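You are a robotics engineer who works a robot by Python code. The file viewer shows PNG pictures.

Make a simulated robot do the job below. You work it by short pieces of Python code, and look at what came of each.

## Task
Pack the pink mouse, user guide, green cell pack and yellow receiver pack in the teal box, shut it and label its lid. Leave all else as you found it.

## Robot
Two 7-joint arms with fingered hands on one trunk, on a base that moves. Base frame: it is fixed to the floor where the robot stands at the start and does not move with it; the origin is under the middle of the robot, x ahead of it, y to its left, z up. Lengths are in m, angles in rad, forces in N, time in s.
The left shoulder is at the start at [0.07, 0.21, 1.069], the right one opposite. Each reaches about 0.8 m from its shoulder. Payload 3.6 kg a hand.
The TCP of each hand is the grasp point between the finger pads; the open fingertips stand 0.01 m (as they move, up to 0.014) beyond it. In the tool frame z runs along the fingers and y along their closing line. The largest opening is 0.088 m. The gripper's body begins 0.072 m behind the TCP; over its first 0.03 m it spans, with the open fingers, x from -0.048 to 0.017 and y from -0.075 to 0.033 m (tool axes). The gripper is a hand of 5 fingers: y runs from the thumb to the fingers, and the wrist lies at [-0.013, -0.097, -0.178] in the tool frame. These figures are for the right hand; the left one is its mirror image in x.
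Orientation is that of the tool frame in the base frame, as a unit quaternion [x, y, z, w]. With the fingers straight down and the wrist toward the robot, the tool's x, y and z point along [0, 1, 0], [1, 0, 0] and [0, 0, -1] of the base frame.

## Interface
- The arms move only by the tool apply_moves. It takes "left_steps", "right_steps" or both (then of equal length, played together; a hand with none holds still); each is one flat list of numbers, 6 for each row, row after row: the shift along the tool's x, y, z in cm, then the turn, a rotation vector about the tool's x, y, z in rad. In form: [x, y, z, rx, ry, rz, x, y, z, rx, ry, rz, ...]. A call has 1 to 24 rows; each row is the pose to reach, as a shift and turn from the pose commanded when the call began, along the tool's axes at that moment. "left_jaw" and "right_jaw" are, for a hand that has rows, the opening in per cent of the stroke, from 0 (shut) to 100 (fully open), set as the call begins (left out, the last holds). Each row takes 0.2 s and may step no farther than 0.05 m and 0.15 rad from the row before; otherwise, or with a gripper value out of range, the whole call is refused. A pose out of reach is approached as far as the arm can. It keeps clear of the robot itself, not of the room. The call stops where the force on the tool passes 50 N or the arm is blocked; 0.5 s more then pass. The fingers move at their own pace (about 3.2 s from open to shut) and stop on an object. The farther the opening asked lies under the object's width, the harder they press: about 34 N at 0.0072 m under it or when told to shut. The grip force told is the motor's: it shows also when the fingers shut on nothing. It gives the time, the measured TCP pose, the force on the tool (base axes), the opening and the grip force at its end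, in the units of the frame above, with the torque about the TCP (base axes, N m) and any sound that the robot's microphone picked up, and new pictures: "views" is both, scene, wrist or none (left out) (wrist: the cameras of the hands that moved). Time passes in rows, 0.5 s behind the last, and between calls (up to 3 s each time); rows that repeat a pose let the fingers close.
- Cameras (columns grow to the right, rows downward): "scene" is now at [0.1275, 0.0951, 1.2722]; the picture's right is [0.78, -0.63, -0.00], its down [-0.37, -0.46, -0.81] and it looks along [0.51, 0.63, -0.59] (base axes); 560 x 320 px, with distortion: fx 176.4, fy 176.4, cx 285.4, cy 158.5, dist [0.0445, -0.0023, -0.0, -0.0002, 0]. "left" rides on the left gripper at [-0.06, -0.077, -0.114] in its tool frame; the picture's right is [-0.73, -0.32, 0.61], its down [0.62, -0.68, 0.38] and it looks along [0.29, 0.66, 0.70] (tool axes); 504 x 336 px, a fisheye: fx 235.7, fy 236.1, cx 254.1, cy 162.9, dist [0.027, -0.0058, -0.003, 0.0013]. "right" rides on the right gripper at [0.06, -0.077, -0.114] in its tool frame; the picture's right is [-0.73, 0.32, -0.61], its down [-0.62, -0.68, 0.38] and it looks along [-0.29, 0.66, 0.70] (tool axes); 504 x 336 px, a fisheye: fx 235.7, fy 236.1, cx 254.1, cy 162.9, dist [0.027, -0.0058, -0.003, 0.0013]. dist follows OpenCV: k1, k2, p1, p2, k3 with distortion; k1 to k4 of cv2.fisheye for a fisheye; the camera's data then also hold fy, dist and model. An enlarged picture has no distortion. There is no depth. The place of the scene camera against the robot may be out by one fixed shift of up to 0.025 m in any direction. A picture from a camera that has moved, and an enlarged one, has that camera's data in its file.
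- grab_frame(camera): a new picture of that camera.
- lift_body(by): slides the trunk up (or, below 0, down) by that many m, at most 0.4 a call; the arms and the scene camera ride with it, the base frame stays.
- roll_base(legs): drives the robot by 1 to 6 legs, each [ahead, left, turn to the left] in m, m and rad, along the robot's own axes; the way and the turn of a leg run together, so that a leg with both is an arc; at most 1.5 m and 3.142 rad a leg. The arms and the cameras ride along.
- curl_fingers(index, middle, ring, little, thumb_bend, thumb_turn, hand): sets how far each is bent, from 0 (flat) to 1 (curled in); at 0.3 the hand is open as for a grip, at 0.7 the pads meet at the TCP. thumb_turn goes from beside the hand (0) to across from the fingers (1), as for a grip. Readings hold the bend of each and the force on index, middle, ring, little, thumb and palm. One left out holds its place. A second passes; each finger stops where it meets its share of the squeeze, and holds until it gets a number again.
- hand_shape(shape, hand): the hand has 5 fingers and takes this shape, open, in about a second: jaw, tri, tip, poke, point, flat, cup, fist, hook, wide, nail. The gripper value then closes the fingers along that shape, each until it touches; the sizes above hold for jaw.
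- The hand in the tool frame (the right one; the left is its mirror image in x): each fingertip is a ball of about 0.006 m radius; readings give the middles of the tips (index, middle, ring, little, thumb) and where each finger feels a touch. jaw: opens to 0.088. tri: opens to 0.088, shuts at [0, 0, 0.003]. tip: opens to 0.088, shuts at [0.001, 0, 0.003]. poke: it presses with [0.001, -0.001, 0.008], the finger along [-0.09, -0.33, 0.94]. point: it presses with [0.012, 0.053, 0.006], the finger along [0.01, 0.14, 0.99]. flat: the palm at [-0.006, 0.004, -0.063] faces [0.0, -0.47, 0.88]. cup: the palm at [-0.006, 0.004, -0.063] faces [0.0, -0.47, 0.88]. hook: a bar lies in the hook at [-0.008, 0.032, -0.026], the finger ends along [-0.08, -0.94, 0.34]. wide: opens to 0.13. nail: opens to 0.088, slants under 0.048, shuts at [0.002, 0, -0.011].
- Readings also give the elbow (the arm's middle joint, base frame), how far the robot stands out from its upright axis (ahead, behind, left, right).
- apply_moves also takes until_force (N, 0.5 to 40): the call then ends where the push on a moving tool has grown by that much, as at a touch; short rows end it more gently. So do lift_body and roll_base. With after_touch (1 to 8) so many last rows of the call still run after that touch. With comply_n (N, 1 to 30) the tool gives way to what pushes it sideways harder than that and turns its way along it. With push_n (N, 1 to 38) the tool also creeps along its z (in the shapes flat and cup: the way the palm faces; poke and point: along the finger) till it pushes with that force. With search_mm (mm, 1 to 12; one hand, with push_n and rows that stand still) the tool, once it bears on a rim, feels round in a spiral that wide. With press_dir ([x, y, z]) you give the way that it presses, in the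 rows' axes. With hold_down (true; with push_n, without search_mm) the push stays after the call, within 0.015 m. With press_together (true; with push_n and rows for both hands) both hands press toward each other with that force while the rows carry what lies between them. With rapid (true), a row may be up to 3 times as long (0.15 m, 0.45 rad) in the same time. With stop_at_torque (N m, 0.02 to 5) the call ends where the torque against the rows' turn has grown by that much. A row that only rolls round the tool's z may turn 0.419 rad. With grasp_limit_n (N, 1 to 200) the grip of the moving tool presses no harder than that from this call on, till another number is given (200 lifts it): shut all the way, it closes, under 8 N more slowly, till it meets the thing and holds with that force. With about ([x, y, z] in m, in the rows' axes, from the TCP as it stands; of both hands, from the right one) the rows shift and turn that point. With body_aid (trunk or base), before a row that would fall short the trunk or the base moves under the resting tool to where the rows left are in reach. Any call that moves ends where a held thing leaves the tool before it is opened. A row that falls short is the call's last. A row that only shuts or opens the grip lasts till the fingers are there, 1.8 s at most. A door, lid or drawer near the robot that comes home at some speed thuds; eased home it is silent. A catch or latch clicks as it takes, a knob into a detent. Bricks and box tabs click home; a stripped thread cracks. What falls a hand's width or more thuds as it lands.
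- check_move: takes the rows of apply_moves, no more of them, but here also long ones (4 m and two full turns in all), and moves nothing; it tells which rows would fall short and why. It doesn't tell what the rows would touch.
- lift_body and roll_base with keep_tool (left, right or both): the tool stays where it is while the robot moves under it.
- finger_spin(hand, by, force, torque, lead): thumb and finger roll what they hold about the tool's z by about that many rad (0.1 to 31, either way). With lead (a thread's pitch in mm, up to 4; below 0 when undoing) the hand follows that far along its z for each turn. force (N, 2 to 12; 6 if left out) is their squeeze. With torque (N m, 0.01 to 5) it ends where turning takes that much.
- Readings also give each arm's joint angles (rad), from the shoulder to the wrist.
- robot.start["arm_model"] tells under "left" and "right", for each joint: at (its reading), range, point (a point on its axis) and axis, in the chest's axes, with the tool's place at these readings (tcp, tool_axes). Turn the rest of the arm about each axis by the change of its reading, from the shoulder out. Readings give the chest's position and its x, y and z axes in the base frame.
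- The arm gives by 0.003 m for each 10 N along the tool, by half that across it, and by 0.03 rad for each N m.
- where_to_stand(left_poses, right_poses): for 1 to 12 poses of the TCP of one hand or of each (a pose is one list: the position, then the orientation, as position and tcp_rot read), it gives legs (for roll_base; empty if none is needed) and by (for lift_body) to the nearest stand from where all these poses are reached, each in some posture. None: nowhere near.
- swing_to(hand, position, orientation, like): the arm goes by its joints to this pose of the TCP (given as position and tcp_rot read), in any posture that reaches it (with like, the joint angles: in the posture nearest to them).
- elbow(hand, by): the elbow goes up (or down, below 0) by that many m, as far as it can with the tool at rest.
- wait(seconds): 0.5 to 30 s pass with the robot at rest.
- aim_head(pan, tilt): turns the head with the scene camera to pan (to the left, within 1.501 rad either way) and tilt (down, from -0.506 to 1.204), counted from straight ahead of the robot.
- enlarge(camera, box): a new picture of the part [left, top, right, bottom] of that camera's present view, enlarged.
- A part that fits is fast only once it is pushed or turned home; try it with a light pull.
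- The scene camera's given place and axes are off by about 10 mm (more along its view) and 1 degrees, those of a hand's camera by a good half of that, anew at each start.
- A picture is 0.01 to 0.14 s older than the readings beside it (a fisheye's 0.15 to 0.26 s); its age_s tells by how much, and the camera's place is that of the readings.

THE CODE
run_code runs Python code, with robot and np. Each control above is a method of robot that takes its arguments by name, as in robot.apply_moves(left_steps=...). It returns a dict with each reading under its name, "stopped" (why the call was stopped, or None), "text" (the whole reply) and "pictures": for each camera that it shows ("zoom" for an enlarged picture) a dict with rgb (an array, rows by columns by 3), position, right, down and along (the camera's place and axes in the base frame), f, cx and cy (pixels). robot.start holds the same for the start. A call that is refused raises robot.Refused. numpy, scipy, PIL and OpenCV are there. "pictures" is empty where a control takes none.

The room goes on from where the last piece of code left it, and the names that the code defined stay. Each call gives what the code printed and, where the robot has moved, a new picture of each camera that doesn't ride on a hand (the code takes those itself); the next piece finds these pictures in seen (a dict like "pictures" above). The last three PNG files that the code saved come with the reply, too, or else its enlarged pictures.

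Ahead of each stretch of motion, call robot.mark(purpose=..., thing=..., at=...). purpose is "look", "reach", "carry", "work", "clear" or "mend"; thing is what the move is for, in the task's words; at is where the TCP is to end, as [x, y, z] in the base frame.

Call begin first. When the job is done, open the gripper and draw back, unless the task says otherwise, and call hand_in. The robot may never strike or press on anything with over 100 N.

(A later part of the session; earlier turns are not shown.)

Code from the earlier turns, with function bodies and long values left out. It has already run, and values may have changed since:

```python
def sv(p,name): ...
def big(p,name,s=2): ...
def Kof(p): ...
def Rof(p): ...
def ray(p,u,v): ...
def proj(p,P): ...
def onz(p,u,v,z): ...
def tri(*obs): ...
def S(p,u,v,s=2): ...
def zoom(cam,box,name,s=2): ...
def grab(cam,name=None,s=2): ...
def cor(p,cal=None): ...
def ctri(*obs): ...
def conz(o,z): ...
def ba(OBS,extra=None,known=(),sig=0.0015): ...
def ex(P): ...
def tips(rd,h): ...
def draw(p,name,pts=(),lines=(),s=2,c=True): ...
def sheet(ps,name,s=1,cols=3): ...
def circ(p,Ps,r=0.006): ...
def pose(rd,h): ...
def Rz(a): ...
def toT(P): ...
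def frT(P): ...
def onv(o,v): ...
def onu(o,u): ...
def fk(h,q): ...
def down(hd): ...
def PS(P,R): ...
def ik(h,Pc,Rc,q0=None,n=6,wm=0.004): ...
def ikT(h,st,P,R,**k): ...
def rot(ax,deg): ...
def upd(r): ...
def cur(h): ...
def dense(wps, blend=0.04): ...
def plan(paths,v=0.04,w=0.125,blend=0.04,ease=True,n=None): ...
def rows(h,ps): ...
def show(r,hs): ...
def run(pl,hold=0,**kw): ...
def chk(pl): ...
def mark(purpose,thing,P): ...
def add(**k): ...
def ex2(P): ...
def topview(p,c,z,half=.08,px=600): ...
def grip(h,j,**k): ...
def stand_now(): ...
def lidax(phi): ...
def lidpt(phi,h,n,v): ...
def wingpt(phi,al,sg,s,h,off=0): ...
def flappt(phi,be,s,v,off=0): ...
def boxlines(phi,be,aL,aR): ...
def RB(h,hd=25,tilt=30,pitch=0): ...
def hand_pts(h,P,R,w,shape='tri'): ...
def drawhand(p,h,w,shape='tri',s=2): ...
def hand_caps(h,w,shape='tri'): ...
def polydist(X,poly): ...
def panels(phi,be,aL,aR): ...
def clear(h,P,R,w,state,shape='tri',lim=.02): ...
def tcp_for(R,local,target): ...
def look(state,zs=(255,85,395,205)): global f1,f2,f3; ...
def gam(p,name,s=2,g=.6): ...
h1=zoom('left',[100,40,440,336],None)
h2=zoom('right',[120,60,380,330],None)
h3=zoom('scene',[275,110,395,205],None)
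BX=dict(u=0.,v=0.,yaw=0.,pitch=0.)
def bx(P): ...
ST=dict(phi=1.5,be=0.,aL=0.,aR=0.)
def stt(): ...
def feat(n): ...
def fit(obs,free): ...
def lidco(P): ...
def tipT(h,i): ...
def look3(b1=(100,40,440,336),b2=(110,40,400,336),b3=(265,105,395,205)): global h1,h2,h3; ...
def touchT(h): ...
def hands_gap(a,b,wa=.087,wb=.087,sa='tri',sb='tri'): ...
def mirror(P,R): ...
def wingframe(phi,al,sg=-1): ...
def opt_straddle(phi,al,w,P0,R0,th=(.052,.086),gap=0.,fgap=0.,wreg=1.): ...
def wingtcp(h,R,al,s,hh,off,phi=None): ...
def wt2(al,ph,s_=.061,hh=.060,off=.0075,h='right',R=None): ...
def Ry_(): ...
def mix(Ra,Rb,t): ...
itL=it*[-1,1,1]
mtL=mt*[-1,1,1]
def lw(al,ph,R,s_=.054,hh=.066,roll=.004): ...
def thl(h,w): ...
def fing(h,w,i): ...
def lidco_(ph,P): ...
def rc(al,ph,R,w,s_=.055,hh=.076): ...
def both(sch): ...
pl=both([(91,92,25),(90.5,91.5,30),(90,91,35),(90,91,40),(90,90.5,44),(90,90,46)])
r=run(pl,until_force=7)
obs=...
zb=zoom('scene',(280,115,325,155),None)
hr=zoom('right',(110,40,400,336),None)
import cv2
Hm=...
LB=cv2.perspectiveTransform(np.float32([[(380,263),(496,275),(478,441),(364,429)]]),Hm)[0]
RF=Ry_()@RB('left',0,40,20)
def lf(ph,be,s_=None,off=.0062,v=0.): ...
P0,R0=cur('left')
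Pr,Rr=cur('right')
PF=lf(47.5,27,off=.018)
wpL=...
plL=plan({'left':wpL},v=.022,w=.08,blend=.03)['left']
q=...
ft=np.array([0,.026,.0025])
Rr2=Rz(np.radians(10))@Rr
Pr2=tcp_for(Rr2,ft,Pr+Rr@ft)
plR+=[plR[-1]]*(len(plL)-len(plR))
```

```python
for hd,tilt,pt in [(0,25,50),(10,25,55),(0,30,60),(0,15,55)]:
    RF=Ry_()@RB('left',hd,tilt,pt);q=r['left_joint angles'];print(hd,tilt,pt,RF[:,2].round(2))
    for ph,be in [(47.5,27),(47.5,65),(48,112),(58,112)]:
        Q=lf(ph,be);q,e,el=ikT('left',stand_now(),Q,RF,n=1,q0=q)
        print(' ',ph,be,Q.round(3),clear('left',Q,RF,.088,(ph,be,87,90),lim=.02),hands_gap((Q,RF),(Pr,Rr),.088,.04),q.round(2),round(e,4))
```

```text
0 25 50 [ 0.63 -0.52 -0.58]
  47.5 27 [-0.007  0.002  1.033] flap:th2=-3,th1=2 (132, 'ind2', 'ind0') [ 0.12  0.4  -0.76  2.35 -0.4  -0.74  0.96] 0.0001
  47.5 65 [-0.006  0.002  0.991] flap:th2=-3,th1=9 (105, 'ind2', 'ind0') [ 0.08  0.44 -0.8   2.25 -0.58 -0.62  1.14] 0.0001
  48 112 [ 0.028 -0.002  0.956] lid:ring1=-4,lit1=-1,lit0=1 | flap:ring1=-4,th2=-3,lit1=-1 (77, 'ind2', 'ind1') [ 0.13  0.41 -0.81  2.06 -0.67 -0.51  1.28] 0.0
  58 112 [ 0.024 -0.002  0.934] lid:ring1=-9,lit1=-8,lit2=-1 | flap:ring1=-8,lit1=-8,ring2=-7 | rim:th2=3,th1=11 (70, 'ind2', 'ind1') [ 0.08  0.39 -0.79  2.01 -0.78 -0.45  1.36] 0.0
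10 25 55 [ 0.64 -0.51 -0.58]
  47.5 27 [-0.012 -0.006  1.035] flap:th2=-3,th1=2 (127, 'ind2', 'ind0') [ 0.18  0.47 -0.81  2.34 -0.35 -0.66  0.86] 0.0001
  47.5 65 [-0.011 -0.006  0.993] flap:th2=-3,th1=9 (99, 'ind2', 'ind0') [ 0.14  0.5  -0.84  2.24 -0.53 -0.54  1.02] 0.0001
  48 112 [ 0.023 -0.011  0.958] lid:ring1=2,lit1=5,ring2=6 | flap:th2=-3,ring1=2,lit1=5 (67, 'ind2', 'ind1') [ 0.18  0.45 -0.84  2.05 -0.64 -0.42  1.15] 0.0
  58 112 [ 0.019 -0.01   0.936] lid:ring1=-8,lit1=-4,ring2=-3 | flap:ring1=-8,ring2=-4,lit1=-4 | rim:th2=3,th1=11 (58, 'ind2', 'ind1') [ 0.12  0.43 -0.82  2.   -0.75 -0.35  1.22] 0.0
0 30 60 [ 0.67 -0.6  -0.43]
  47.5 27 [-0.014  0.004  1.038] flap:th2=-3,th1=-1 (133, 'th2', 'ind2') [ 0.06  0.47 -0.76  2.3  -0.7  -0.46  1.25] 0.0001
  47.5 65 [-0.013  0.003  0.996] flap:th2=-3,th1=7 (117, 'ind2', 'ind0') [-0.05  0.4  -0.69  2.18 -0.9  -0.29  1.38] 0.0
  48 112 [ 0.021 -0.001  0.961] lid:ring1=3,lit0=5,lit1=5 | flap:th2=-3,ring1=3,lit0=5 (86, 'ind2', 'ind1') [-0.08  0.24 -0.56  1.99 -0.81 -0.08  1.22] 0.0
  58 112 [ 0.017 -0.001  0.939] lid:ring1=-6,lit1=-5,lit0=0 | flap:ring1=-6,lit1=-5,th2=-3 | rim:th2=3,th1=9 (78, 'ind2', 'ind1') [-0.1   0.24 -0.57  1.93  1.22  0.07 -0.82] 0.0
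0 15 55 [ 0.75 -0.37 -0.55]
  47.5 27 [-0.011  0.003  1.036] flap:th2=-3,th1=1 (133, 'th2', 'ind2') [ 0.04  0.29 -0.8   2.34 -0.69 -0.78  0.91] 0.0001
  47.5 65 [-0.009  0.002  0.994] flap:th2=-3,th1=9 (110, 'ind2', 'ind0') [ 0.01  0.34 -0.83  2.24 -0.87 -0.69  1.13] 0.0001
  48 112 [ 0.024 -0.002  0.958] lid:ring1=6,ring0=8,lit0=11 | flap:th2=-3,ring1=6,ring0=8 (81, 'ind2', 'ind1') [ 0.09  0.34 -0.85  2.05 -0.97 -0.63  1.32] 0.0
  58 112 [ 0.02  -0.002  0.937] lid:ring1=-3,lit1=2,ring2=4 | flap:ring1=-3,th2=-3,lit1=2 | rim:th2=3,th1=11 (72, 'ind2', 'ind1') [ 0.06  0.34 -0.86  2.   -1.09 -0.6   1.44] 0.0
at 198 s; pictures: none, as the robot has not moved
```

```python
def lf(ph,be,s_=None,off=.0062,v=-.002):
    s=.066-.005*np.radians(be-27) if s_ is None else s_
    c=flappt(ph,be,s,v,off);n=flappt(ph,be,s,v,off+1)-c
    Q=tcp_for(RF,(itL+mtL)/2,c)
    return Q+n*abs((RF@(itL-mtL))@n)/2
for hd,tilt,pt in [(0,15,30),(5,15,38),(0,25,30)]:
    RF=Ry_()@RB('left',hd,tilt,pt);q=r['left_joint angles'];print(hd,tilt,pt,RF[:,2].round(2))
    for ph,be in [(47.5,27),(47.5,65),(48,112),(58,112)]:
        Q=lf(ph,be);q,e,el=ikT('left',stand_now(),Q,RF,n=1,q0=q)
        print(' ',ph,be,Q.round(3),clear('left',Q,RF,.088,(ph,be,87,90),lim=.03),hands_gap((Q,RF),(Pr,Rr),.088,.04),q.round(2),round(e,4))
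```

```text
0 15 30 [ 0.44 -0.32 -0.84]
  47.5 27 [-0.081  0.011  0.973] flap:mid2=-1,ind2=2,mid1=13 (130, 'ind2', 'ind1') [-0.24  0.12 -0.72  2.49 -0.41 -1.08  0.52] 0.0002
  47.5 65 [-0.081  0.011  0.932] flap:mid2=-1,ind2=3,mid1=12 (114, 'ind2', 'th2') [-0.24  0.24 -0.75  2.39 -0.47 -0.95  0.7 ] 0.0001
  48 112 [-0.048  0.006  0.895] flap:mid2=-2,ind2=1,mid1=3 | rim:mid2=25,ind2=29 (88, 'ind2', 'th2') [-0.12  0.29 -0.77  2.22 -0.47 -0.87  0.85] 0.0001
  58 112 [-0.052  0.007  0.873] lid:mid0=28,mid1=29 | flap:mid2=-2,mid1=0,ind2=0 | rim:mid2=3,ind2=7,mid1=17 (88, 'ind2', 'th2') [-0.12  0.32 -0.8   2.16 -0.54 -0.82  0.95] 0.0
5 15 38 [ 0.54 -0.34 -0.78]
  47.5 27 [-0.077  0.015  0.967] flap:mid2=-1,ind2=1,ind1=10 (131, 'ind2', 'ind1') [-0.2   0.31 -0.76  2.46 -0.47 -0.89  0.66] 0.0001
  47.5 65 [-0.076  0.014  0.926] flap:mid2=-1,ind2=3,mid1=13 (115, 'ind2', 'th2') [-0.18  0.4  -0.82  2.35 -0.6  -0.79  0.87] 0.0001
  48 112 [-0.044  0.01   0.89 ] flap:mid2=-2,ind2=2,mid1=5 | rim:mid2=26,ind2=28 (88, 'ind2', 'th2') [-0.08  0.41 -0.84  2.17 -0.64 -0.72  1.02] 0.0
  58 112 [-0.048  0.01   0.868] flap:mid2=-2,ind2=2,mid1=2 | rim:mid2=4,ind2=6,mid1=18 (88, 'ind2', 'th2') [-0.08  0.43 -0.87  2.11 -0.73 -0.68  1.13] 0.0
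0 25 30 [ 0.39 -0.48 -0.78]
  47.5 27 [-0.081  0.011  0.974] flap:mid2=-1,ind2=4,mid1=12 (131, 'ind2', 'ind0') [-0.14  0.34 -0.71  2.5  -0.22 -0.98  0.76] 0.0002
  47.5 65 [-0.081  0.011  0.933] flap:mid2=-1,ind2=5,mid1=11 (116, 'ind2', 'th2') [-0.14  0.43 -0.77  2.39 -0.33 -0.85  0.93] 0.0001
  48 112 [-0.049  0.007  0.895] flap:mid2=-2,mid1=2,ind2=3 | rim:mid2=24,ind2=30 (89, 'ind2', 'th2') [-0.04  0.45 -0.81  2.21 -0.36 -0.74  1.07] 0.0001
  58 112 [-0.052  0.007  0.873] lid:mid0=29,mid1=30 | flap:mid2=-2,mid1=-1,ind2=2 | rim:mid2=2,ind2=8,mid1=16 (89, 'ind2', 'th2') [-0.05  0.47 -0.84  2.15 -0.44 -0.68  1.15] 0.0
at 198 s; pictures: none, as the robot has not moved
```

```python
wL=.044
def lf(ph,be,s_=None,off=.0062,v=-.002):
    s=.066-.005*np.radians(be-27) if s_ is None else s_
    c=flappt(ph,be,s,v,off);n=flappt(ph,be,s,v,off+1)-c;a,b=fing('left',wL,0),fing('left',wL,1)
    return tcp_for(RF,(a+b)/2,c)+n*abs((RF@(a-b))@n)/2
for hd,tilt,pt in [(0,15,42),(0,15,50)]:
    RF=Ry_()@RB('left',hd,tilt,pt);q=r['left_joint angles'];print(hd,tilt,pt,RF[:,2].round(2))
    for ph,be in [(47.5,27),(47.5,65),(48,112),(58,112)]:
        Q=lf(ph,be);q,e,el=ikT('left',stand_now(),Q,RF,n=1,q0=q)
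        print(' ',ph,be,Q.round(3),clear('left',Q,RF,wL,(ph,be,87,90),lim=.03),hands_gap((Q,RF),(Pr,Rr),wL,.04),q.round(2),round(e,4),el.round(3))
PF=lf(47.5,27,off=.018)
wpL=[(P0+[-.004,.038,.010],mix(R0,RF,.05)),(np.array([-.045,.15,1.0]),mix(R0,RF,.5)),(PF+[0,.07,.022],mix(R0,RF,.85)),(PF,RF)]
plL=plan({'left':wpL},v=.022,w=.09,blend=.03)['left']
for i,(P,R) in enumerate(plL):
    q,e,el=ikT('left',stand_now(),P,R,n=1,q0=q);print(P.round(3),clear('left',P,R,max(wL,.088-.0055*i),(47.5,27,87,90),lim=.025),q.round(2),round(e,4))
plR=plan({'right':[(Pr2,Rr2)]},w=.04)['right'];plR+=[plR[-1]]*(len(plL)-len(plR))
chk({'left':plL,'right':plR})
```

```text
0 15 42 [ 0.6  -0.35 -0.72]
  47.5 27 [-0.06   0.008  0.978] flap:mid2=-2,ind2=1,ring0=9 (131, 'ind2', 'ind1') [-0.16  0.28 -0.79  2.41 -0.62 -0.86  0.8 ] 0.0001 [-0.409  0.293  0.918]
  47.5 65 [-0.059  0.008  0.937] flap:mid2=-2,ind2=2,mid1=10 (114, 'ind2', 'th2') [-0.16  0.35 -0.83  2.3  -0.75 -0.77  1.01] 0.0001 [-0.407  0.315  0.923]
  48 112 [-0.027  0.003  0.9  ] lid:mid0=27,mid1=28 | flap:mid2=-2,mid1=-1,ind2=2 | rim:th2=24,mid2=25,ind2=28 (88, 'ind2', 'th2') [-0.06  0.36 -0.85  2.12 -0.8  -0.7   1.17] 0.0 [-0.379  0.316  0.922]
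  58 112 [-0.031  0.004  0.878] lid:mid0=21,mid1=22,ind0=28 | flap:mid1=-4,mid2=-3,ind2=1 | rim:mid2=3,ind2=6,mid1=17 (88, 'ind2', 'th2') [-0.07  0.37 -0.87  2.06 -0.9  -0.67  1.28] 0.0 [-0.382  0.32   0.923]
0 15 50 [ 0.7  -0.36 -0.62]
  47.5 27 [-0.058  0.007  0.975] flap:mid2=-2,ind2=0,ring0=7 (131, 'ind2', 'ind1') [-0.14  0.36 -0.86  2.34 -0.89 -0.73  1.08] 0.0001 [-0.403  0.319  0.924]
  47.5 65 [-0.057  0.007  0.934] flap:mid2=-2,ind2=2,mid1=11 (114, 'ind2', 'th2') [-0.14  0.4  -0.88  2.22 -1.07 -0.68  1.31] 0.0 [-0.404  0.329  0.927]
  48 112 [-0.025  0.003  0.897] flap:mid2=-2,mid1=1,ind2=2 | rim:th2=20,mid2=25,ind2=28 (88, 'ind2', 'th2') [-0.06  0.38 -0.88  2.03 -1.15 -0.62  1.47] 0.0 [-0.381  0.322  0.924]
  58 112 [-0.028  0.003  0.875] lid:mid0=26,mid1=27 | flap:mid2=-2,mid1=-2,ind2=2 | rim:mid2=3,ind2=6,mid1=17 (88, 'ind2', 'th2') [-0.07  0.38 -0.9   1.97 -1.26 -0.61  1.61] 0.0 [-0.383  0.323  0.924]
[0.006 0.119 0.92 ] wL:ind2=10,ind1=20,mid2=20 | rim:mid2=23 [ 0.68  1.01 -1.09  2.1   0.84 -0.7   1.33] 0.0
[0.002 0.137 0.928]  [ 0.65  1.08 -1.04  2.14  0.85 -0.68  1.3 ] 0.0
[-0.005  0.144  0.939]  [ 0.58  1.11 -0.98  2.21  0.74 -0.69  1.34] 0.0001
[-0.012  0.146  0.95 ]  [ 0.49  1.13 -0.9   2.29  0.61 -0.71  1.39] 0.0001
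[-0.021  0.147  0.964]  [ 0.41  1.15 -0.83  2.37  0.47 -0.74  1.44] 0.0001
[-0.03   0.148  0.977]  [ 0.31  1.16 -0.75  2.44  0.35 -0.77  1.46] 0.0001
[-0.037  0.146  0.988]  [ 0.24  1.15 -0.7   2.5   0.22 -0.8   1.48] 0.001
[-0.044  0.14   0.997]  [ 0.44  1.21 -0.96  2.5   0.01 -0.76  1.66] 0.0129
[-0.048  0.128  1.002]  [ 0.44  1.16 -1.02  2.5  -0.17 -0.79  1.7 ] 0.0206
[-0.05   0.111  1.004]  [ 0.24  1.   -0.88  2.5  -0.29 -0.84  1.55] 0.023
[-0.052  0.094  1.006] flap:mid2=22 [ 0.    0.76 -0.7   2.5  -0.37 -0.82  1.26] 0.0207
[-0.054  0.077  1.005] flap:mid2=23,th2=25 [-0.12  0.58 -0.65  2.5  -0.46 -0.79  1.05] 0.0136
[-0.055  0.056  1.001] flap:mid2=21,th2=23,ind2=24 [-0.17  0.45 -0.67  2.5  -0.5  -0.79  0.91] 0.0028
[-0.055  0.035  0.995] flap:mid2=17,ind2=19,th2=23 [-0.16  0.4  -0.74  2.46 -0.63 -0.78  0.93] 0.0001
[-0.055  0.015  0.989] flap:mid2=12,ind2=14,ring1=17 [-0.14  0.36 -0.82  2.39 -0.78 -0.76  0.99] 0.0001
[-0.055  0.007  0.986] flap:mid2=10,ind2=12,ring1=14 [-0.13  0.34 -0.84  2.36 -0.83 -0.75  1.01] 0.0001
16 rows: left hand would fall short: row 8, 9, 10, 11, 12, 13, 14, 15, 16 (row 8: joint 4 at its end (1 is at the shoulder); short by 0.013 m and 0.087 rad; another posture of the arm reaches the last pose; with body_aid the robot looks for a place from which the rows are in reach)
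left fingertips at the last pose, as now bent (base frame): [[0.632, 0.124, 1.017], [0.637, 0.139, 1.022], [0.564, 0.154, 1.008], [0.56, 0.164, 1.009], [0.572, 0.122, 0.948]]
right fingertips at the last pose, as now bent (base frame): [[0.738, 0.07, 0.933], [0.747, 0.063, 0.926], [0.742, 0.003, 0.938], [0.749, -0.005, 0.936], [0.71, 0.036, 0.9]]
at 198 s; pictures: scene
```

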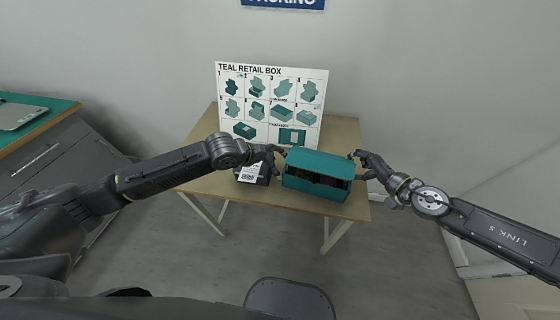

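```python
wL=.06
RF=Ry_()@RB('left',-3,16,45)
PF=lf(47.5,27,off=.018)
wpL=[(P0+[.004,.038,.012],mix(R0,RF,.08)),(np.array([.012,.13,1.03]),mix(R0,RF,.45)),(np.array([-.025,.035,1.035]),mix(R0,RF,.8)),(PF,RF)]
plL=plan({'left':wpL},v=.022,w=.09,blend=.03)['left'];q=r['left_joint angles']
for i,(P,R) in enumerate(plL):
    q,e,el=ikT('left',stand_now(),P,R,n=1,q0=q);print(P.round(3),clear('left',P,R,max(wL,.088-.0055*i),(47.5,27,87,90),lim=.025),q.round(2),round(e,4))
for ph,be in [(47.5,27),(47.5,45),(47.5,65),(48,112),(58,112)]:
    Q=lf(ph,be);q,e,el=ikT('left',stand_now(),Q,RF,n=1,q0=q)
    print(' ',ph,be,Q.round(3),clear('left',Q,RF,wL,(ph,be,87,90),lim=.02),q.round(2),round(e,4))
plR=plan({'right':[(Pr2,Rr2)]},w=.04)['right'];plR+=[plR[-1]]*(len(plL)-len(plR))
chk({'left':plL,'right':plR})
chk({'left':plL+[(lf(47.5,b),RF) for b in (27,45,65,90,112)]})
```

```text
[0.009 0.118 0.92 ] lid:ind2=24,ind1=25 | wL:ind2=10,ind1=20,mid2=20 | rim:mid2=23 [ 0.69  1.01 -1.09  2.09  0.83 -0.7   1.33] 0.0
[0.011 0.136 0.93 ]  [ 0.67  1.06 -1.05  2.12  0.84 -0.69  1.3 ] 0.0
[0.012 0.141 0.949]  [ 0.66  1.09 -1.02  2.18  0.75 -0.7   1.35] 0.0
[0.012 0.138 0.97 ]  [ 0.69  1.1  -1.02  2.25  0.65 -0.74  1.42] 0.0001
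[0.012 0.135 0.991]  [ 0.73  1.11 -1.04  2.31  0.56 -0.79  1.48] 0.0001
[0.011 0.131 1.012]  [ 0.79  1.12 -1.06  2.36  0.48 -0.84  1.54] 0.0001
[0.008 0.12  1.026]  [ 0.83  1.09 -1.11  2.42  0.35 -0.92  1.6 ] 0.0001
[0.001 0.101 1.032] flap:th2=20 [ 0.82  1.02 -1.14  2.47  0.21 -1.03  1.63] 0.0002
[-0.007  0.081  1.033] flap:th2=16 [ 0.69  0.9  -1.06  2.49  0.08 -1.14  1.54] 0.0002
[-0.015  0.061  1.034] flap:th2=15 [ 0.28  0.57 -0.7   2.5  -0.02 -1.2   1.09] 0.0016
[-0.024  0.042  1.031] flap:th2=11,th1=25 [ 0.03  0.25 -0.58  2.5  -0.15 -1.13  0.71] 0.0014
[-0.035  0.028  1.02 ] flap:th2=8,th1=22 [-0.07  0.21 -0.64  2.49 -0.31 -1.03  0.69] 0.0002
[-0.046  0.018  1.005] flap:th2=18,ring1=24,ring2=25 [-0.12  0.24 -0.72  2.46 -0.47 -0.92  0.77] 0.0001
[-0.057  0.01   0.989] flap:mid2=17,ring1=17,ring0=17 [-0.16  0.28 -0.79  2.41 -0.66 -0.84  0.89] 0.0001
[-0.062  0.006  0.983] flap:mid2=10,ind2=13,ring0=14 [-0.17  0.3  -0.82  2.39 -0.75 -0.81  0.95] 0.0001
  47.5 27 [-0.065  0.007  0.972] flap:mid2=-2,ind2=1,ring0=8 [-0.18  0.32 -0.84  2.37 -0.8  -0.79  1.01] 0.0001
  47.5 45 [-0.068  0.007  0.952] flap:mid2=-2,ind2=2,ring0=11 [-0.19  0.35 -0.86  2.32 -0.88 -0.76  1.12] 0.0001
  47.5 65 [-0.064  0.007  0.93 ] flap:mid2=-2,ind2=2,mid1=11 [-0.18  0.37 -0.87  2.25 -0.95 -0.73  1.23] 0.0001
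  48 112 [-0.032  0.002  0.894] flap:mid2=-2,mid1=2,ind2=2 [-0.09  0.36 -0.87  2.07 -1.01 -0.66  1.39] 0.0
  58 112 [-0.036  0.003  0.872] flap:mid2=-2,mid1=-1,ind2=1 | rim:mid2=2,ind2=6,mid1=17 [-0.1   0.36 -0.88  2.01 -1.11 -0.64  1.51] 0.0
15 rows: every row is in reach
left fingertips at the last pose, as now bent (base frame): [[0.627, 0.123, 1.011], [0.633, 0.139, 1.015], [0.558, 0.151, 1.006], [0.554, 0.162, 1.007], [0.562, 0.116, 0.948]]
right fingertips at the last pose, as now bent (base frame): [[0.738, 0.07, 0.933], [0.747, 0.063, 0.926], [0.742, 0.003, 0.938], [0.749, -0.005, 0.936], [0.71, 0.036, 0.9]]
20 rows: every row is in reach
left fingertips at the last pose, as now bent (base frame): [[0.657, 0.128, 0.923], [0.663, 0.143, 0.927], [0.588, 0.156, 0.918], [0.584, 0.166, 0.919], [0.592, 0.12, 0.859]]
at 198 s; pictures: scene
```

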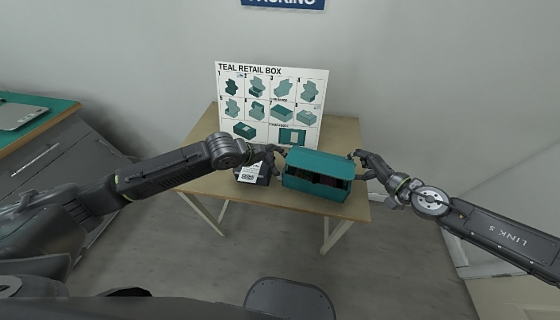

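```python
wpL=[(P0+[.004,.038,.012],mix(R0,RF,.08)),(np.array([.016,.13,1.036]),mix(R0,RF,.45)),(np.array([-.028,.018,1.04]),mix(R0,RF,.85)),(PF,RF)]
plL=plan({'left':wpL},v=.022,w=.09,blend=.025)['left']
Rr2=Rz(np.radians(12))@Rr;Pr2=tcp_for(Rr2,ft,Pr+Rr@ft)+[0,.001,0]
plR=plan({'right':[(Pr2,Rr2)]},w=.04)['right'];plR+=[plR[-1]]*(len(plL)-len(plR))
pl={'left':plL,'right':plR};c=chk(pl)
if 'every row' in c['text']:
    mark('reach','teal box: tuck flap',PF)
    r=run(pl,left_jaw=68,right_jaw=50)
    ST.update(aL=87,aR=87)
    print(PF,touchT('right'))
    look3()
```

```text
16 rows: every row is in reach
left fingertips at the last pose, as now bent (base frame): [[0.627, 0.123, 1.011], [0.633, 0.139, 1.015], [0.558, 0.151, 1.006], [0.554, 0.162, 1.007], [0.562, 0.116, 0.948]]
right fingertips at the last pose, as now bent (base frame): [[0.737, 0.071, 0.933], [0.747, 0.064, 0.926], [0.744, 0.004, 0.938], [0.751, -0.004, 0.936], [0.711, 0.036, 0.9]]
t 202.5 stopped: None {}
left T [-0.0631  0.0056  0.9824] y [ 0.71  -0.047  0.703] z [ 0.641 -0.371 -0.672] F [-0.7, -0.4, 0.2] w 0.0579 g 0.0 ff [0.0, 0.1, 0.0, 0.0, 0.0, 0.0] q [0.223, 0.529, -1.187, 2.398, -0.817, -1.134, 1.328]
right T [ 0.0396 -0.1033  0.9189] y [0.747 0.37  0.552] z [ 0.149  0.715 -0.683] F [1.9, 1.3, 2.6] w 0.0437 g 0.1 ff [3.3, 0.1, 0.1, 0.0, 0.1, 0.0] q [0.262, 0.88, -0.635, 1.815, -1.103, 0.382, 2.417]
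{'right_touch': [[0.0078, 0.024, 0.0049], None, None, None, None], "left joints allow a turn about the tool's z of": [2.618, -0.873], "right joints allow a turn about the tool's z of": [0.175, -5.236]}
[-0.0619  0.0062  0.9829] {0: array([ 0.0533, -0.0863,  0.9325])}
at 203 s; pictures: scene, a.png, b.png, c.png
```

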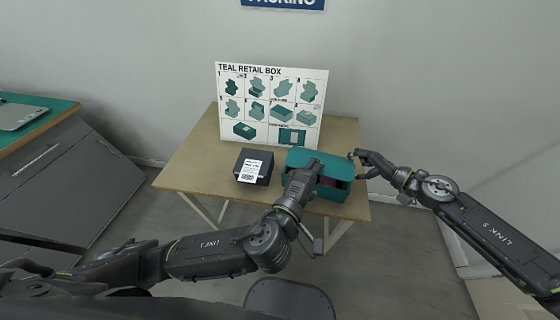

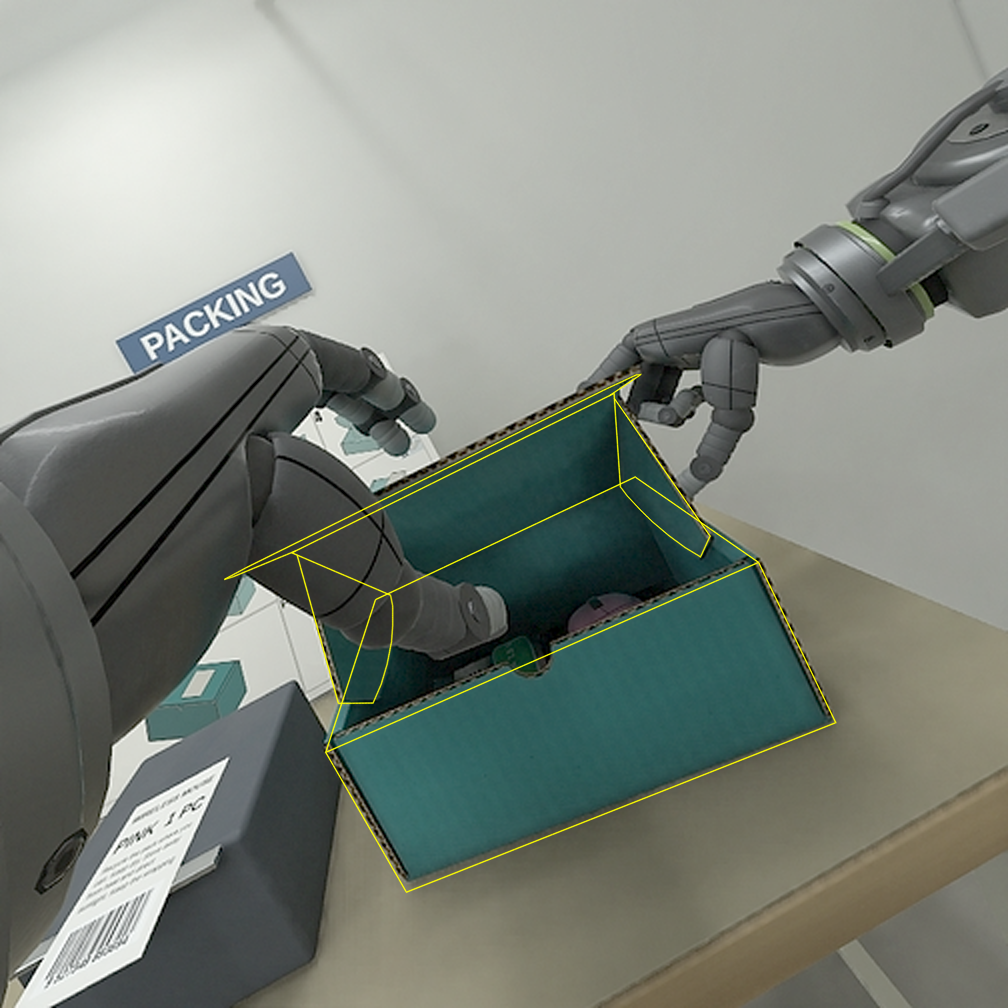

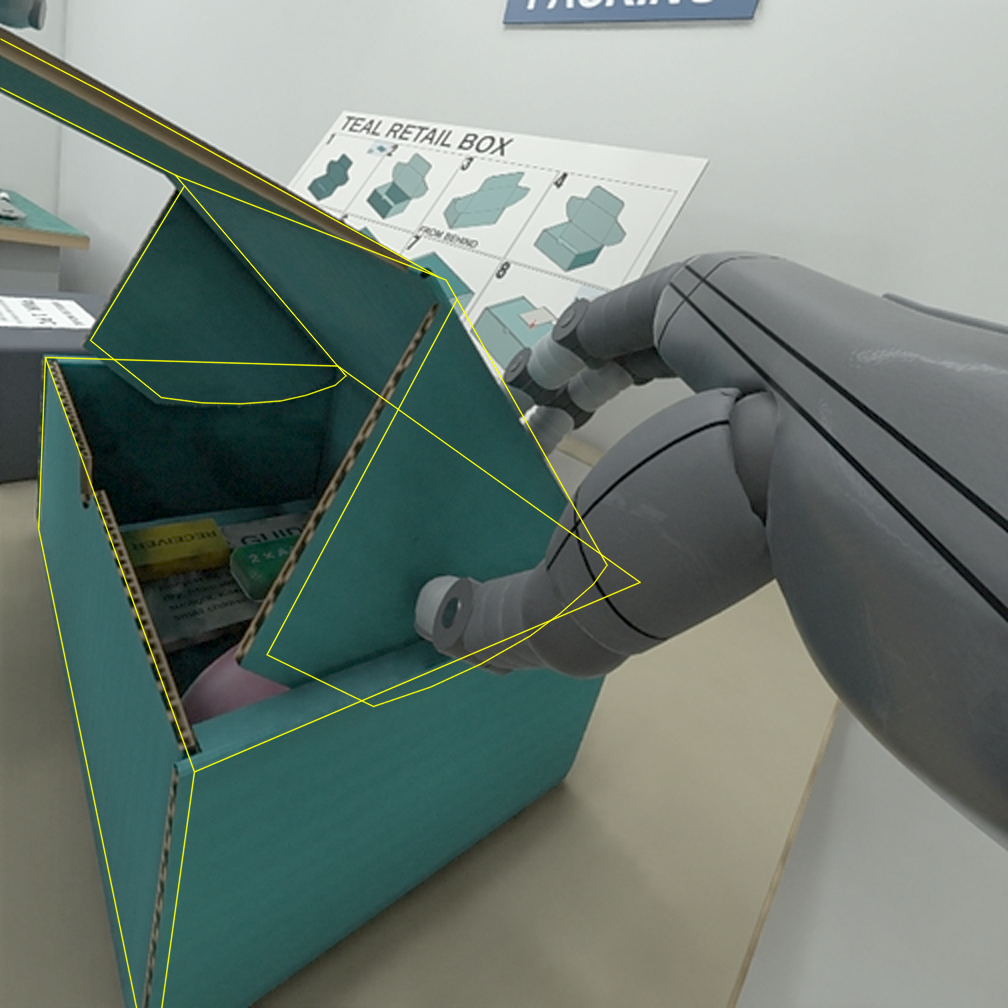

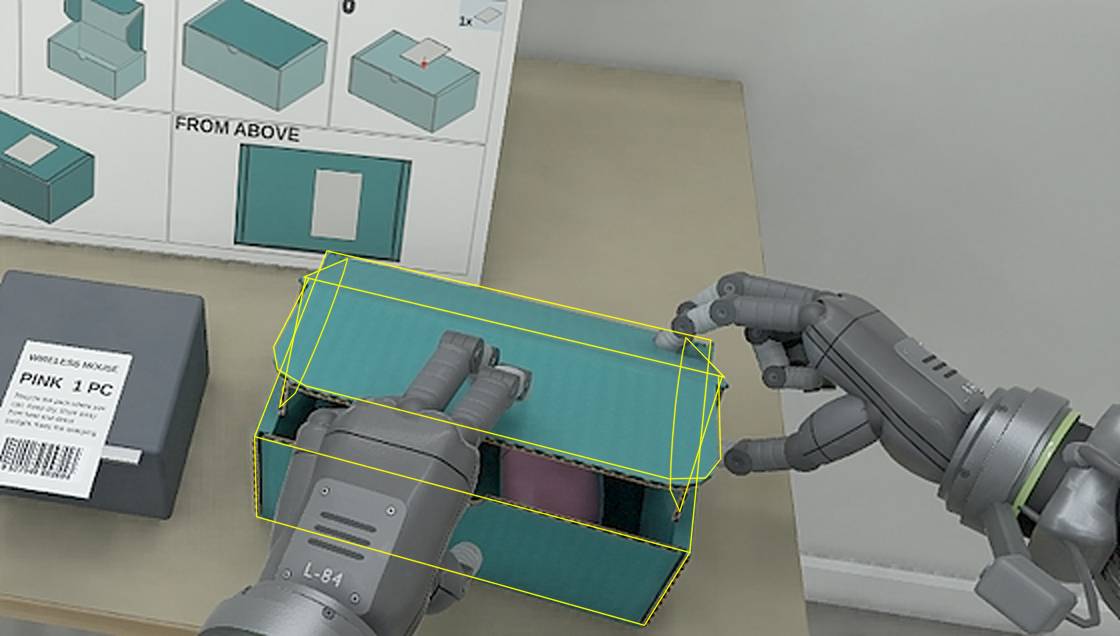

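```python
wp=[(lf(47.5,b),RF) for b in (27,37,47,57,67,77,87)]
pl=plan({'left':wp},v=.007,blend=.004)
mark('work','teal box: tuck flap',wp[-1][0])
r=run(pl,until_force=8)
ST.update(be=87)
print(wp[-1][0],touchT('left'),touchT('right'),r['right_finger forces'],r['right_contact_force'],r['right_grip_width'])
look3()
```

```text
t 206.4 stopped: None {}
left T [-0.052   0.0059  0.9145] y [ 0.704 -0.046  0.708] z [ 0.648 -0.367 -0.668] F [-0.6, -0.8, 1.3] w 0.0579 g 0.0 ff [0.0, 2.0, 0.1, 0.1, 0.1, 0.0] q [0.164, 0.538, -1.194, 2.175, -0.995, -0.986, 1.555]
{'left_touch': [None, [0.0114, 0.036, 0.0102], None, None, None], "left joints allow a turn about the tool's z of": [2.618, -1.222]}
[-0.0526  0.0049  0.9099] {1: array([-0.0167,  0.0111,  0.9306])} {} [0.0, 0.0, 0.1, 0.0, 0.0, 0.0] [0.1, -0.4, 0.2] 0.0436
at 207 s; pictures: scene, a.png, b.png, c.png
```

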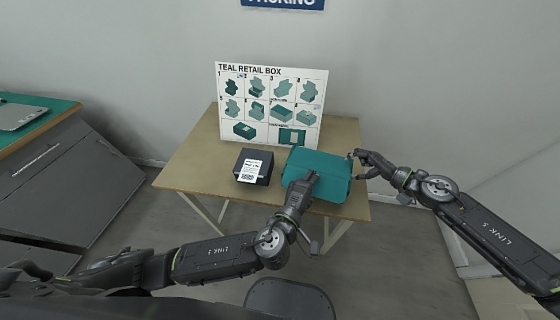

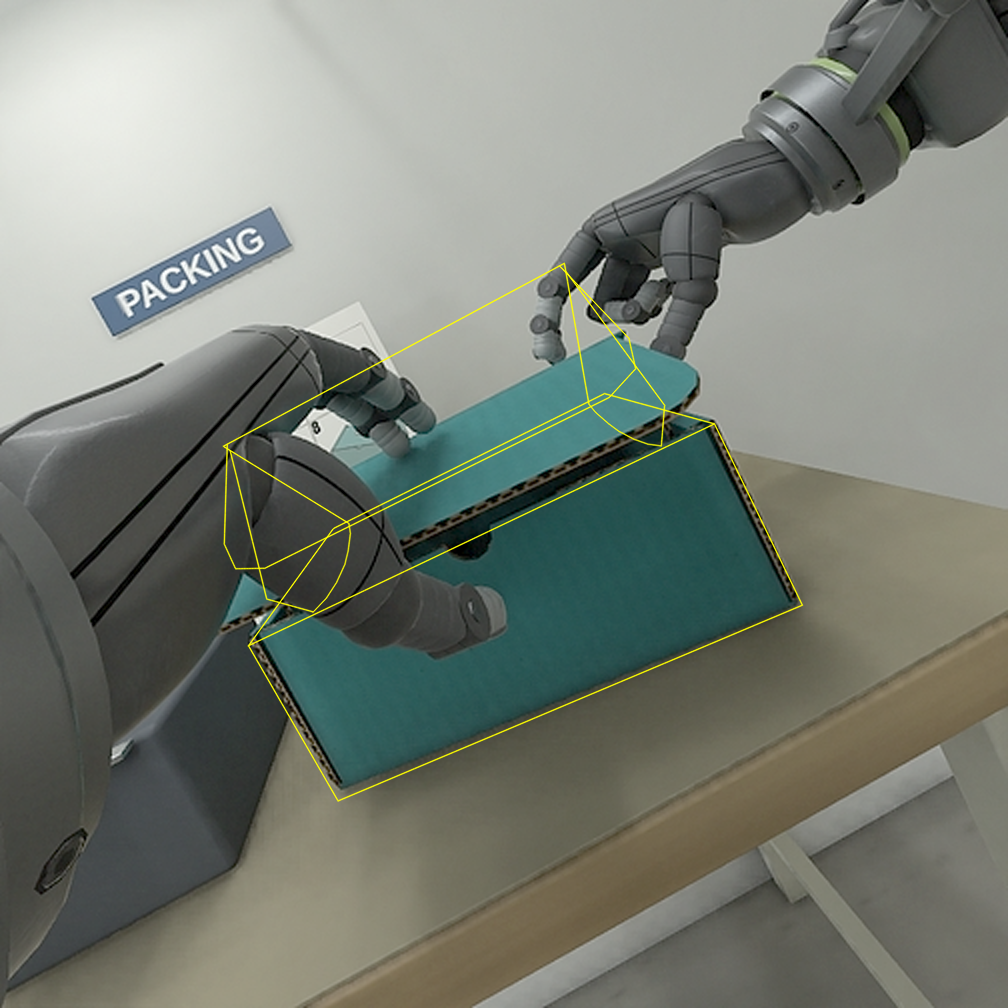

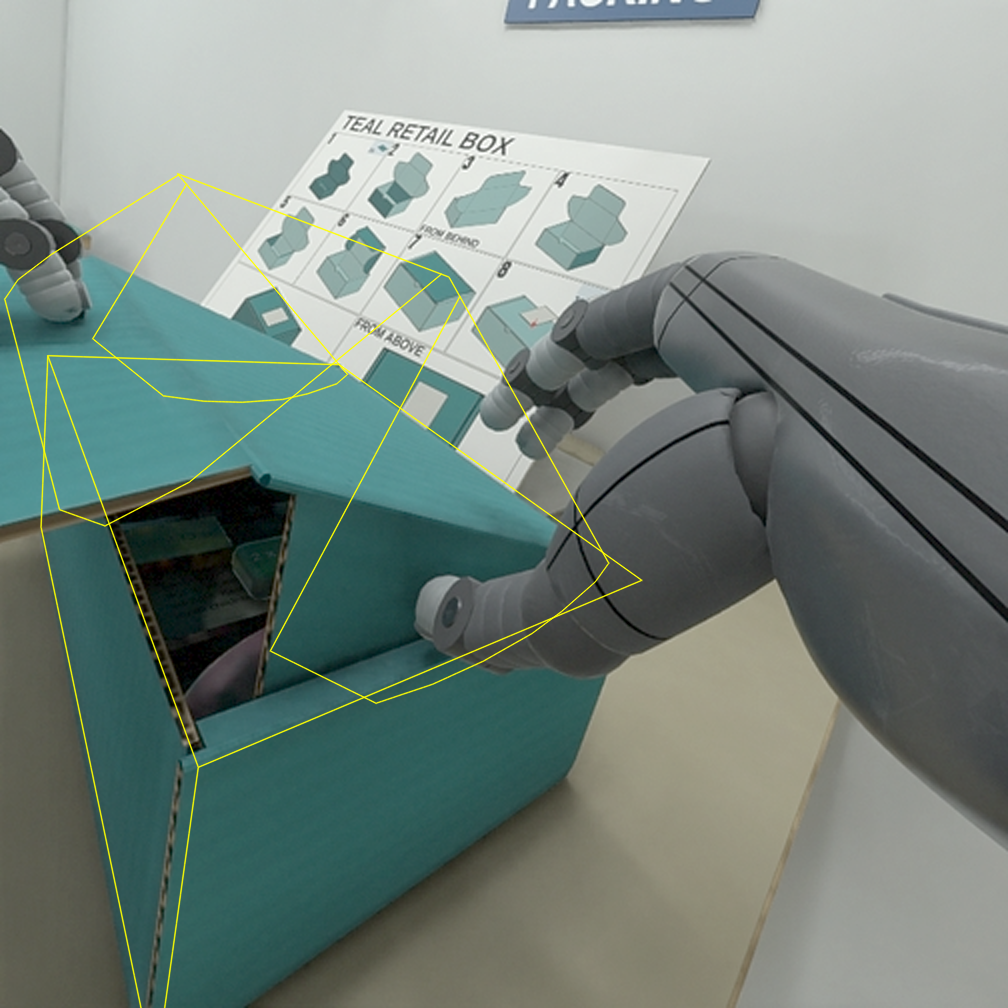

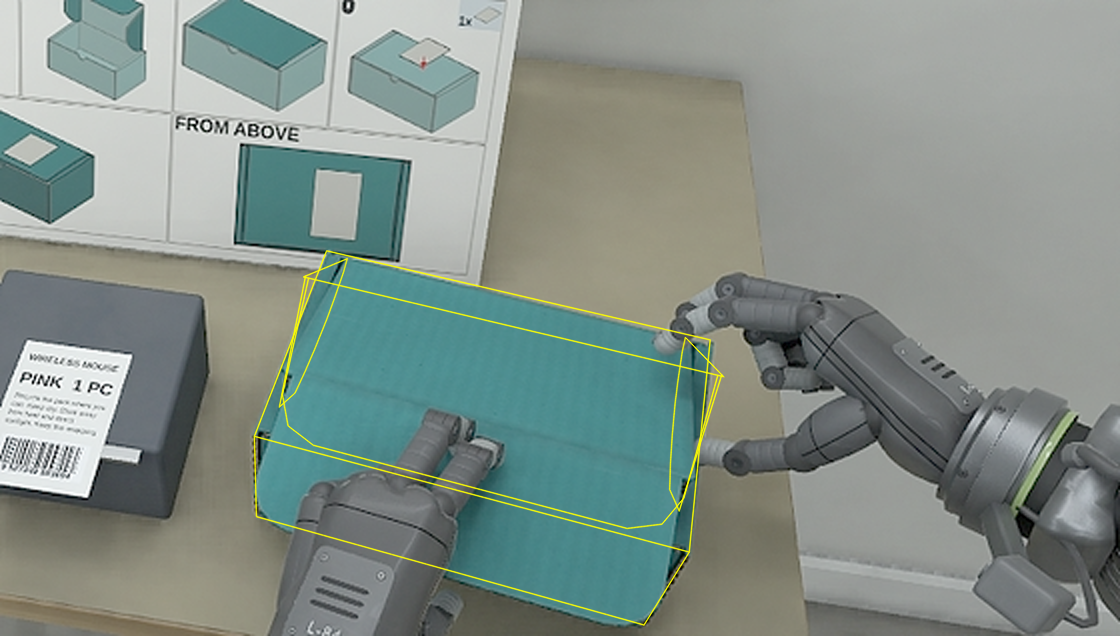

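```python
ST.update(phi=66,be=37)
obs=[('FRB',S(h3,642,625)),('FLB',S(h3,259,516)),('FRT',S(h3,688,551)),('FLT',S(h3,257,435)),('front',S(h2,115,520)),('front',S(h2,198,745)),('CR',S(h1,622,334)),('CR',S(h2,263,479)),('CL',S(h3,288,377)),('CR',S(h3,684,479)),('tip',S(h1,410,541)),('tip',S(h1,640,434)),('tip',S(h3,460,581)),('FRT',S(h1,718,423)),('FRB',S(h1,800,603))]
fit(obs,['u','v','yaw','phi','be'])
def tob(P):
    c=np.array([.065,0,0]);return (np.array(P)-c-[BX['u'],BX['v'],0])@Ry_()+c
def flapco(P,ph=None,be=None):
    ph=ST['phi'] if ph is None else ph;be=ST['be'] if be is None else be
    o=flappt(ph,be,0,0,0);E=np.array([flappt(ph,be,1,0,0),flappt(ph,be,0,1,0),flappt(ph,be,0,0,1)])-o;return E@(np.array(P)-o)
print('left touch on flap',flapco(touchT('left')[1]))
Pr,Rr=cur('right')
for i in (0,1,4): print(i,tob(Pr+Rr@np.array(r['right_fingertips'][i])))
for px in [(200,722),(420,640),(198,760),(440,655),(180,765)]:
    print(px,tob(conz(S(h2,*px),.8845)) if True else '')
```

```text
{'u': -0.0128, 'v': -0.0072, 'yaw': -8.242, 'pitch': 0.0, 'phi': 69.7921, 'be': 29.1237, 'aL': 87, 'aR': 87} [('FRB', 0.9), ('FLB', 1.6), ('FRT', 0.9), ('FLT', 1.4), ('front', 0.9), ('front', 0.7), ('CR', 3.5), ('CR', 3.7), ('CL', 2.3), ('CR', 2.9), ('tip', 0.5), ('tip', 0.3), ('tip', 0.6), ('FRT', 0.9), ('FRB', 1.3)]
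left touch on flap [0.015  0.0082 0.0054]
0 [ 0.0804 -0.0787  0.9332]
1 [ 0.0908 -0.0858  0.9281]
4 [ 0.0481 -0.109   0.9014]
(200, 722) [0.6623 0.1296 0.8845]
(420, 640) [0.7087 0.1441 0.8845]
(198, 760) [0.6623 0.1218 0.8845]
(440, 655) [0.7121 0.1388 0.8845]
(180, 765) [0.6597 0.1215 0.8845]
at 207 s; pictures: none, as the robot has not moved
```

```python
for px in [(205,720),(415,641),(185,768),(200,762),(400,680)]:
    print(px,tob(toT(conz(S(h2,*px),.8845))))
hz=zoom('right',(150,190,290,290),None);q=dict(hz);q['rgb']=np.clip((hz['rgb']/255.)**.6*255,0,255).astype(np.uint8)
draw(q,'a.png',lines=[frT(np.array([bx([0,v,.8845]),bx([.1,v,.8845])])) for v in (-.101,-.1093)])
wR=.056
Rt=Ry_()@RB('right',28,36,32)
for R in (Rr,Rt):
    Pt=tcp_for(R,thl('right',wR),bx([.048,-.105,.8908]))
    print(Pt,[tob(Pt+R@fing('right',wR,i)) for i in (0,1)])
    for ph,be in [(70,29),(50,112),(46,60),(42,30)]: print(ph,clear('right',Pt,R,wR,(ph,be,89,89),lim=.012))
    chk(plan({'right':[(Pt,R)]},v=.005,w=.05))
```

```text
(205, 720) [ 0.0011 -0.1005  0.8845]
(415, 641) [ 0.0477 -0.1001  0.8845]
(185, 768) [-0.0041 -0.1084  0.8845]
(200, 762) [-0.0018 -0.1084  0.8845]
(400, 680) [ 0.0381 -0.1086  0.8845]
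[ 0.0454 -0.0974  0.9109] [array([ 0.0895, -0.0685,  0.931 ]), array([ 0.0997, -0.0754,  0.9243])]
70 wR:th2=-1,th1=11 | rim:th2=-1,th1=10
50 lid:ind2=3,mid2=4 | wR:th2=-1,th1=11 | rim:th2=-1,th1=10
46 lid:ind2=-2,mid2=0,ring0=9 | wR:th2=-1,ring0=9,ring1=10 | rim:th2=-1,th1=10
42 lid:ind2=-6,mid2=-3,ind1=5 | wR:th2=-1,ring0=7,ring1=8 | rim:th2=-1,th1=10
4 rows: every row is in reach
right fingertips at the last pose, as now bent (base frame): [[0.74, 0.078, 0.926], [0.752, 0.073, 0.92], [0.747, 0.013, 0.93], [0.754, 0.004, 0.927], [0.713, 0.043, 0.893]]
[ 0.0472 -0.0975  0.9084] [array([ 0.0947, -0.0676,  0.9239]), array([ 0.1035, -0.0776,  0.9197])]
70 lid:th1=11 | wR:th2=-1,th1=8 | rim:th2=-1,th1=11
50 lid:ind2=0,mid2=3,ring1=12 | wR:th2=-1,th1=7,ring1=12 | rim:th2=-1,th1=11
46 lid:ind2=-3,mid2=0,ind1=9 | wR:th2=-1,th1=7,ring0=9 | rim:th2=-1,th1=11
42 lid:ind2=-7,mid2=-4,ind1=4 | wR:th2=-1,ring0=6,th1=7 | rim:th2=-1,th1=11
8 rows: every row is in reach
right fingertips at the last pose, as now bent (base frame): [[0.745, 0.08, 0.92], [0.756, 0.072, 0.916], [0.738, 0.017, 0.938], [0.744, 0.007, 0.939], [0.713, 0.043, 0.893]]
at 207 s; pictures: scene, a.png
```

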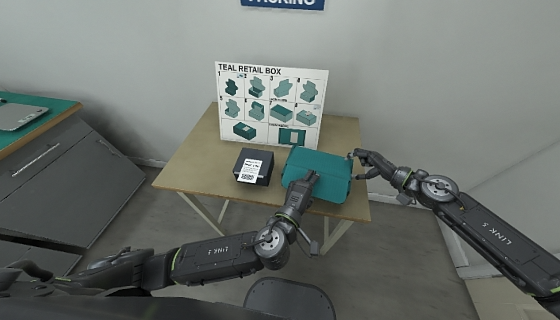

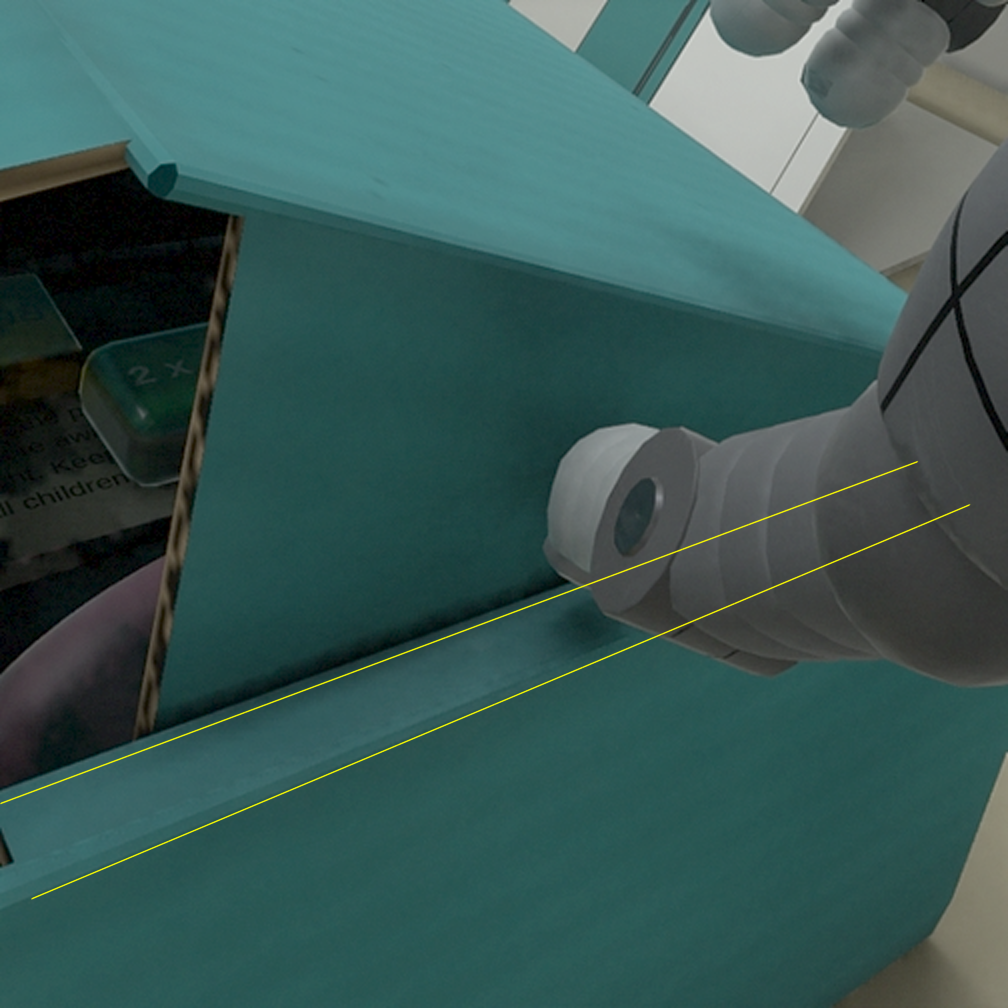

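```python
wR=.062
Rt=Ry_()@RB('right',28,38,32)
Pt=tcp_for(Rt,thl('right',wR),bx([.056,-.1052,.8945]))
for ph,be in [(70,29),(48,112),(44,60)]: print(ph,clear('right',Pt-[0,0,.004],Rt,wR,(ph,be,89,89),lim=.012))
mark('work','teal box: hold it down',Pt)
r=run(plan({'right':[(Pt,Rt)]},v=.004,w=.05),right_jaw=72)
print(tob(cur('right')[0]+cur('right')[1]@np.array(r['right_fingertips'][4])),touchT('right'))
hz=zoom('right',(150,190,290,290),None);q=dict(hz);q['rgb']=np.clip((hz['rgb']/255.)**.6*255,0,255).astype(np.uint8)
draw(q,'a.png',lines=[frT(np.array([bx([0,v,.8845]),bx([.1,v,.8845])])) for v in (-.101,-.1093)])
```

```text
70 lid:th1=10,th2=11 | wR:th2=0,th1=8 | rim:th2=-1,th1=11
48 lid:ind2=9,mid2=11 | wR:th2=-1,th1=7 | rim:th2=-1,th1=11
44 lid:ind2=5,mid2=9 | wR:th2=-1,th1=7 | rim:th2=-1,th1=11
t 208.7 stopped: None {}
right T [ 0.0559 -0.0964  0.9135] y [0.811 0.359 0.462] z [ 0.242  0.514 -0.823] F [-1.6, -2.0, 2.4] w 0.0638 g 0.0 ff [0.0, 0.0, 0.0, 0.1, 3.9, 0.1] q [1.328, 1.016, -1.976, 1.944, -0.707, -0.305, 2.398]
{'left_touch': [None, [0.0112, 0.0353, 0.0098], None, None, None], 'right_touch': [None, None, None, None, [0.0004, -0.0408, 0.0072]], "right joints allow a turn about the tool's z of": [2.269, -0.175]}
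[ 0.0508 -0.1033  0.8941] {4: array([ 0.0243, -0.1071,  0.8889])}
at 209 s; pictures: scene, a.png
```

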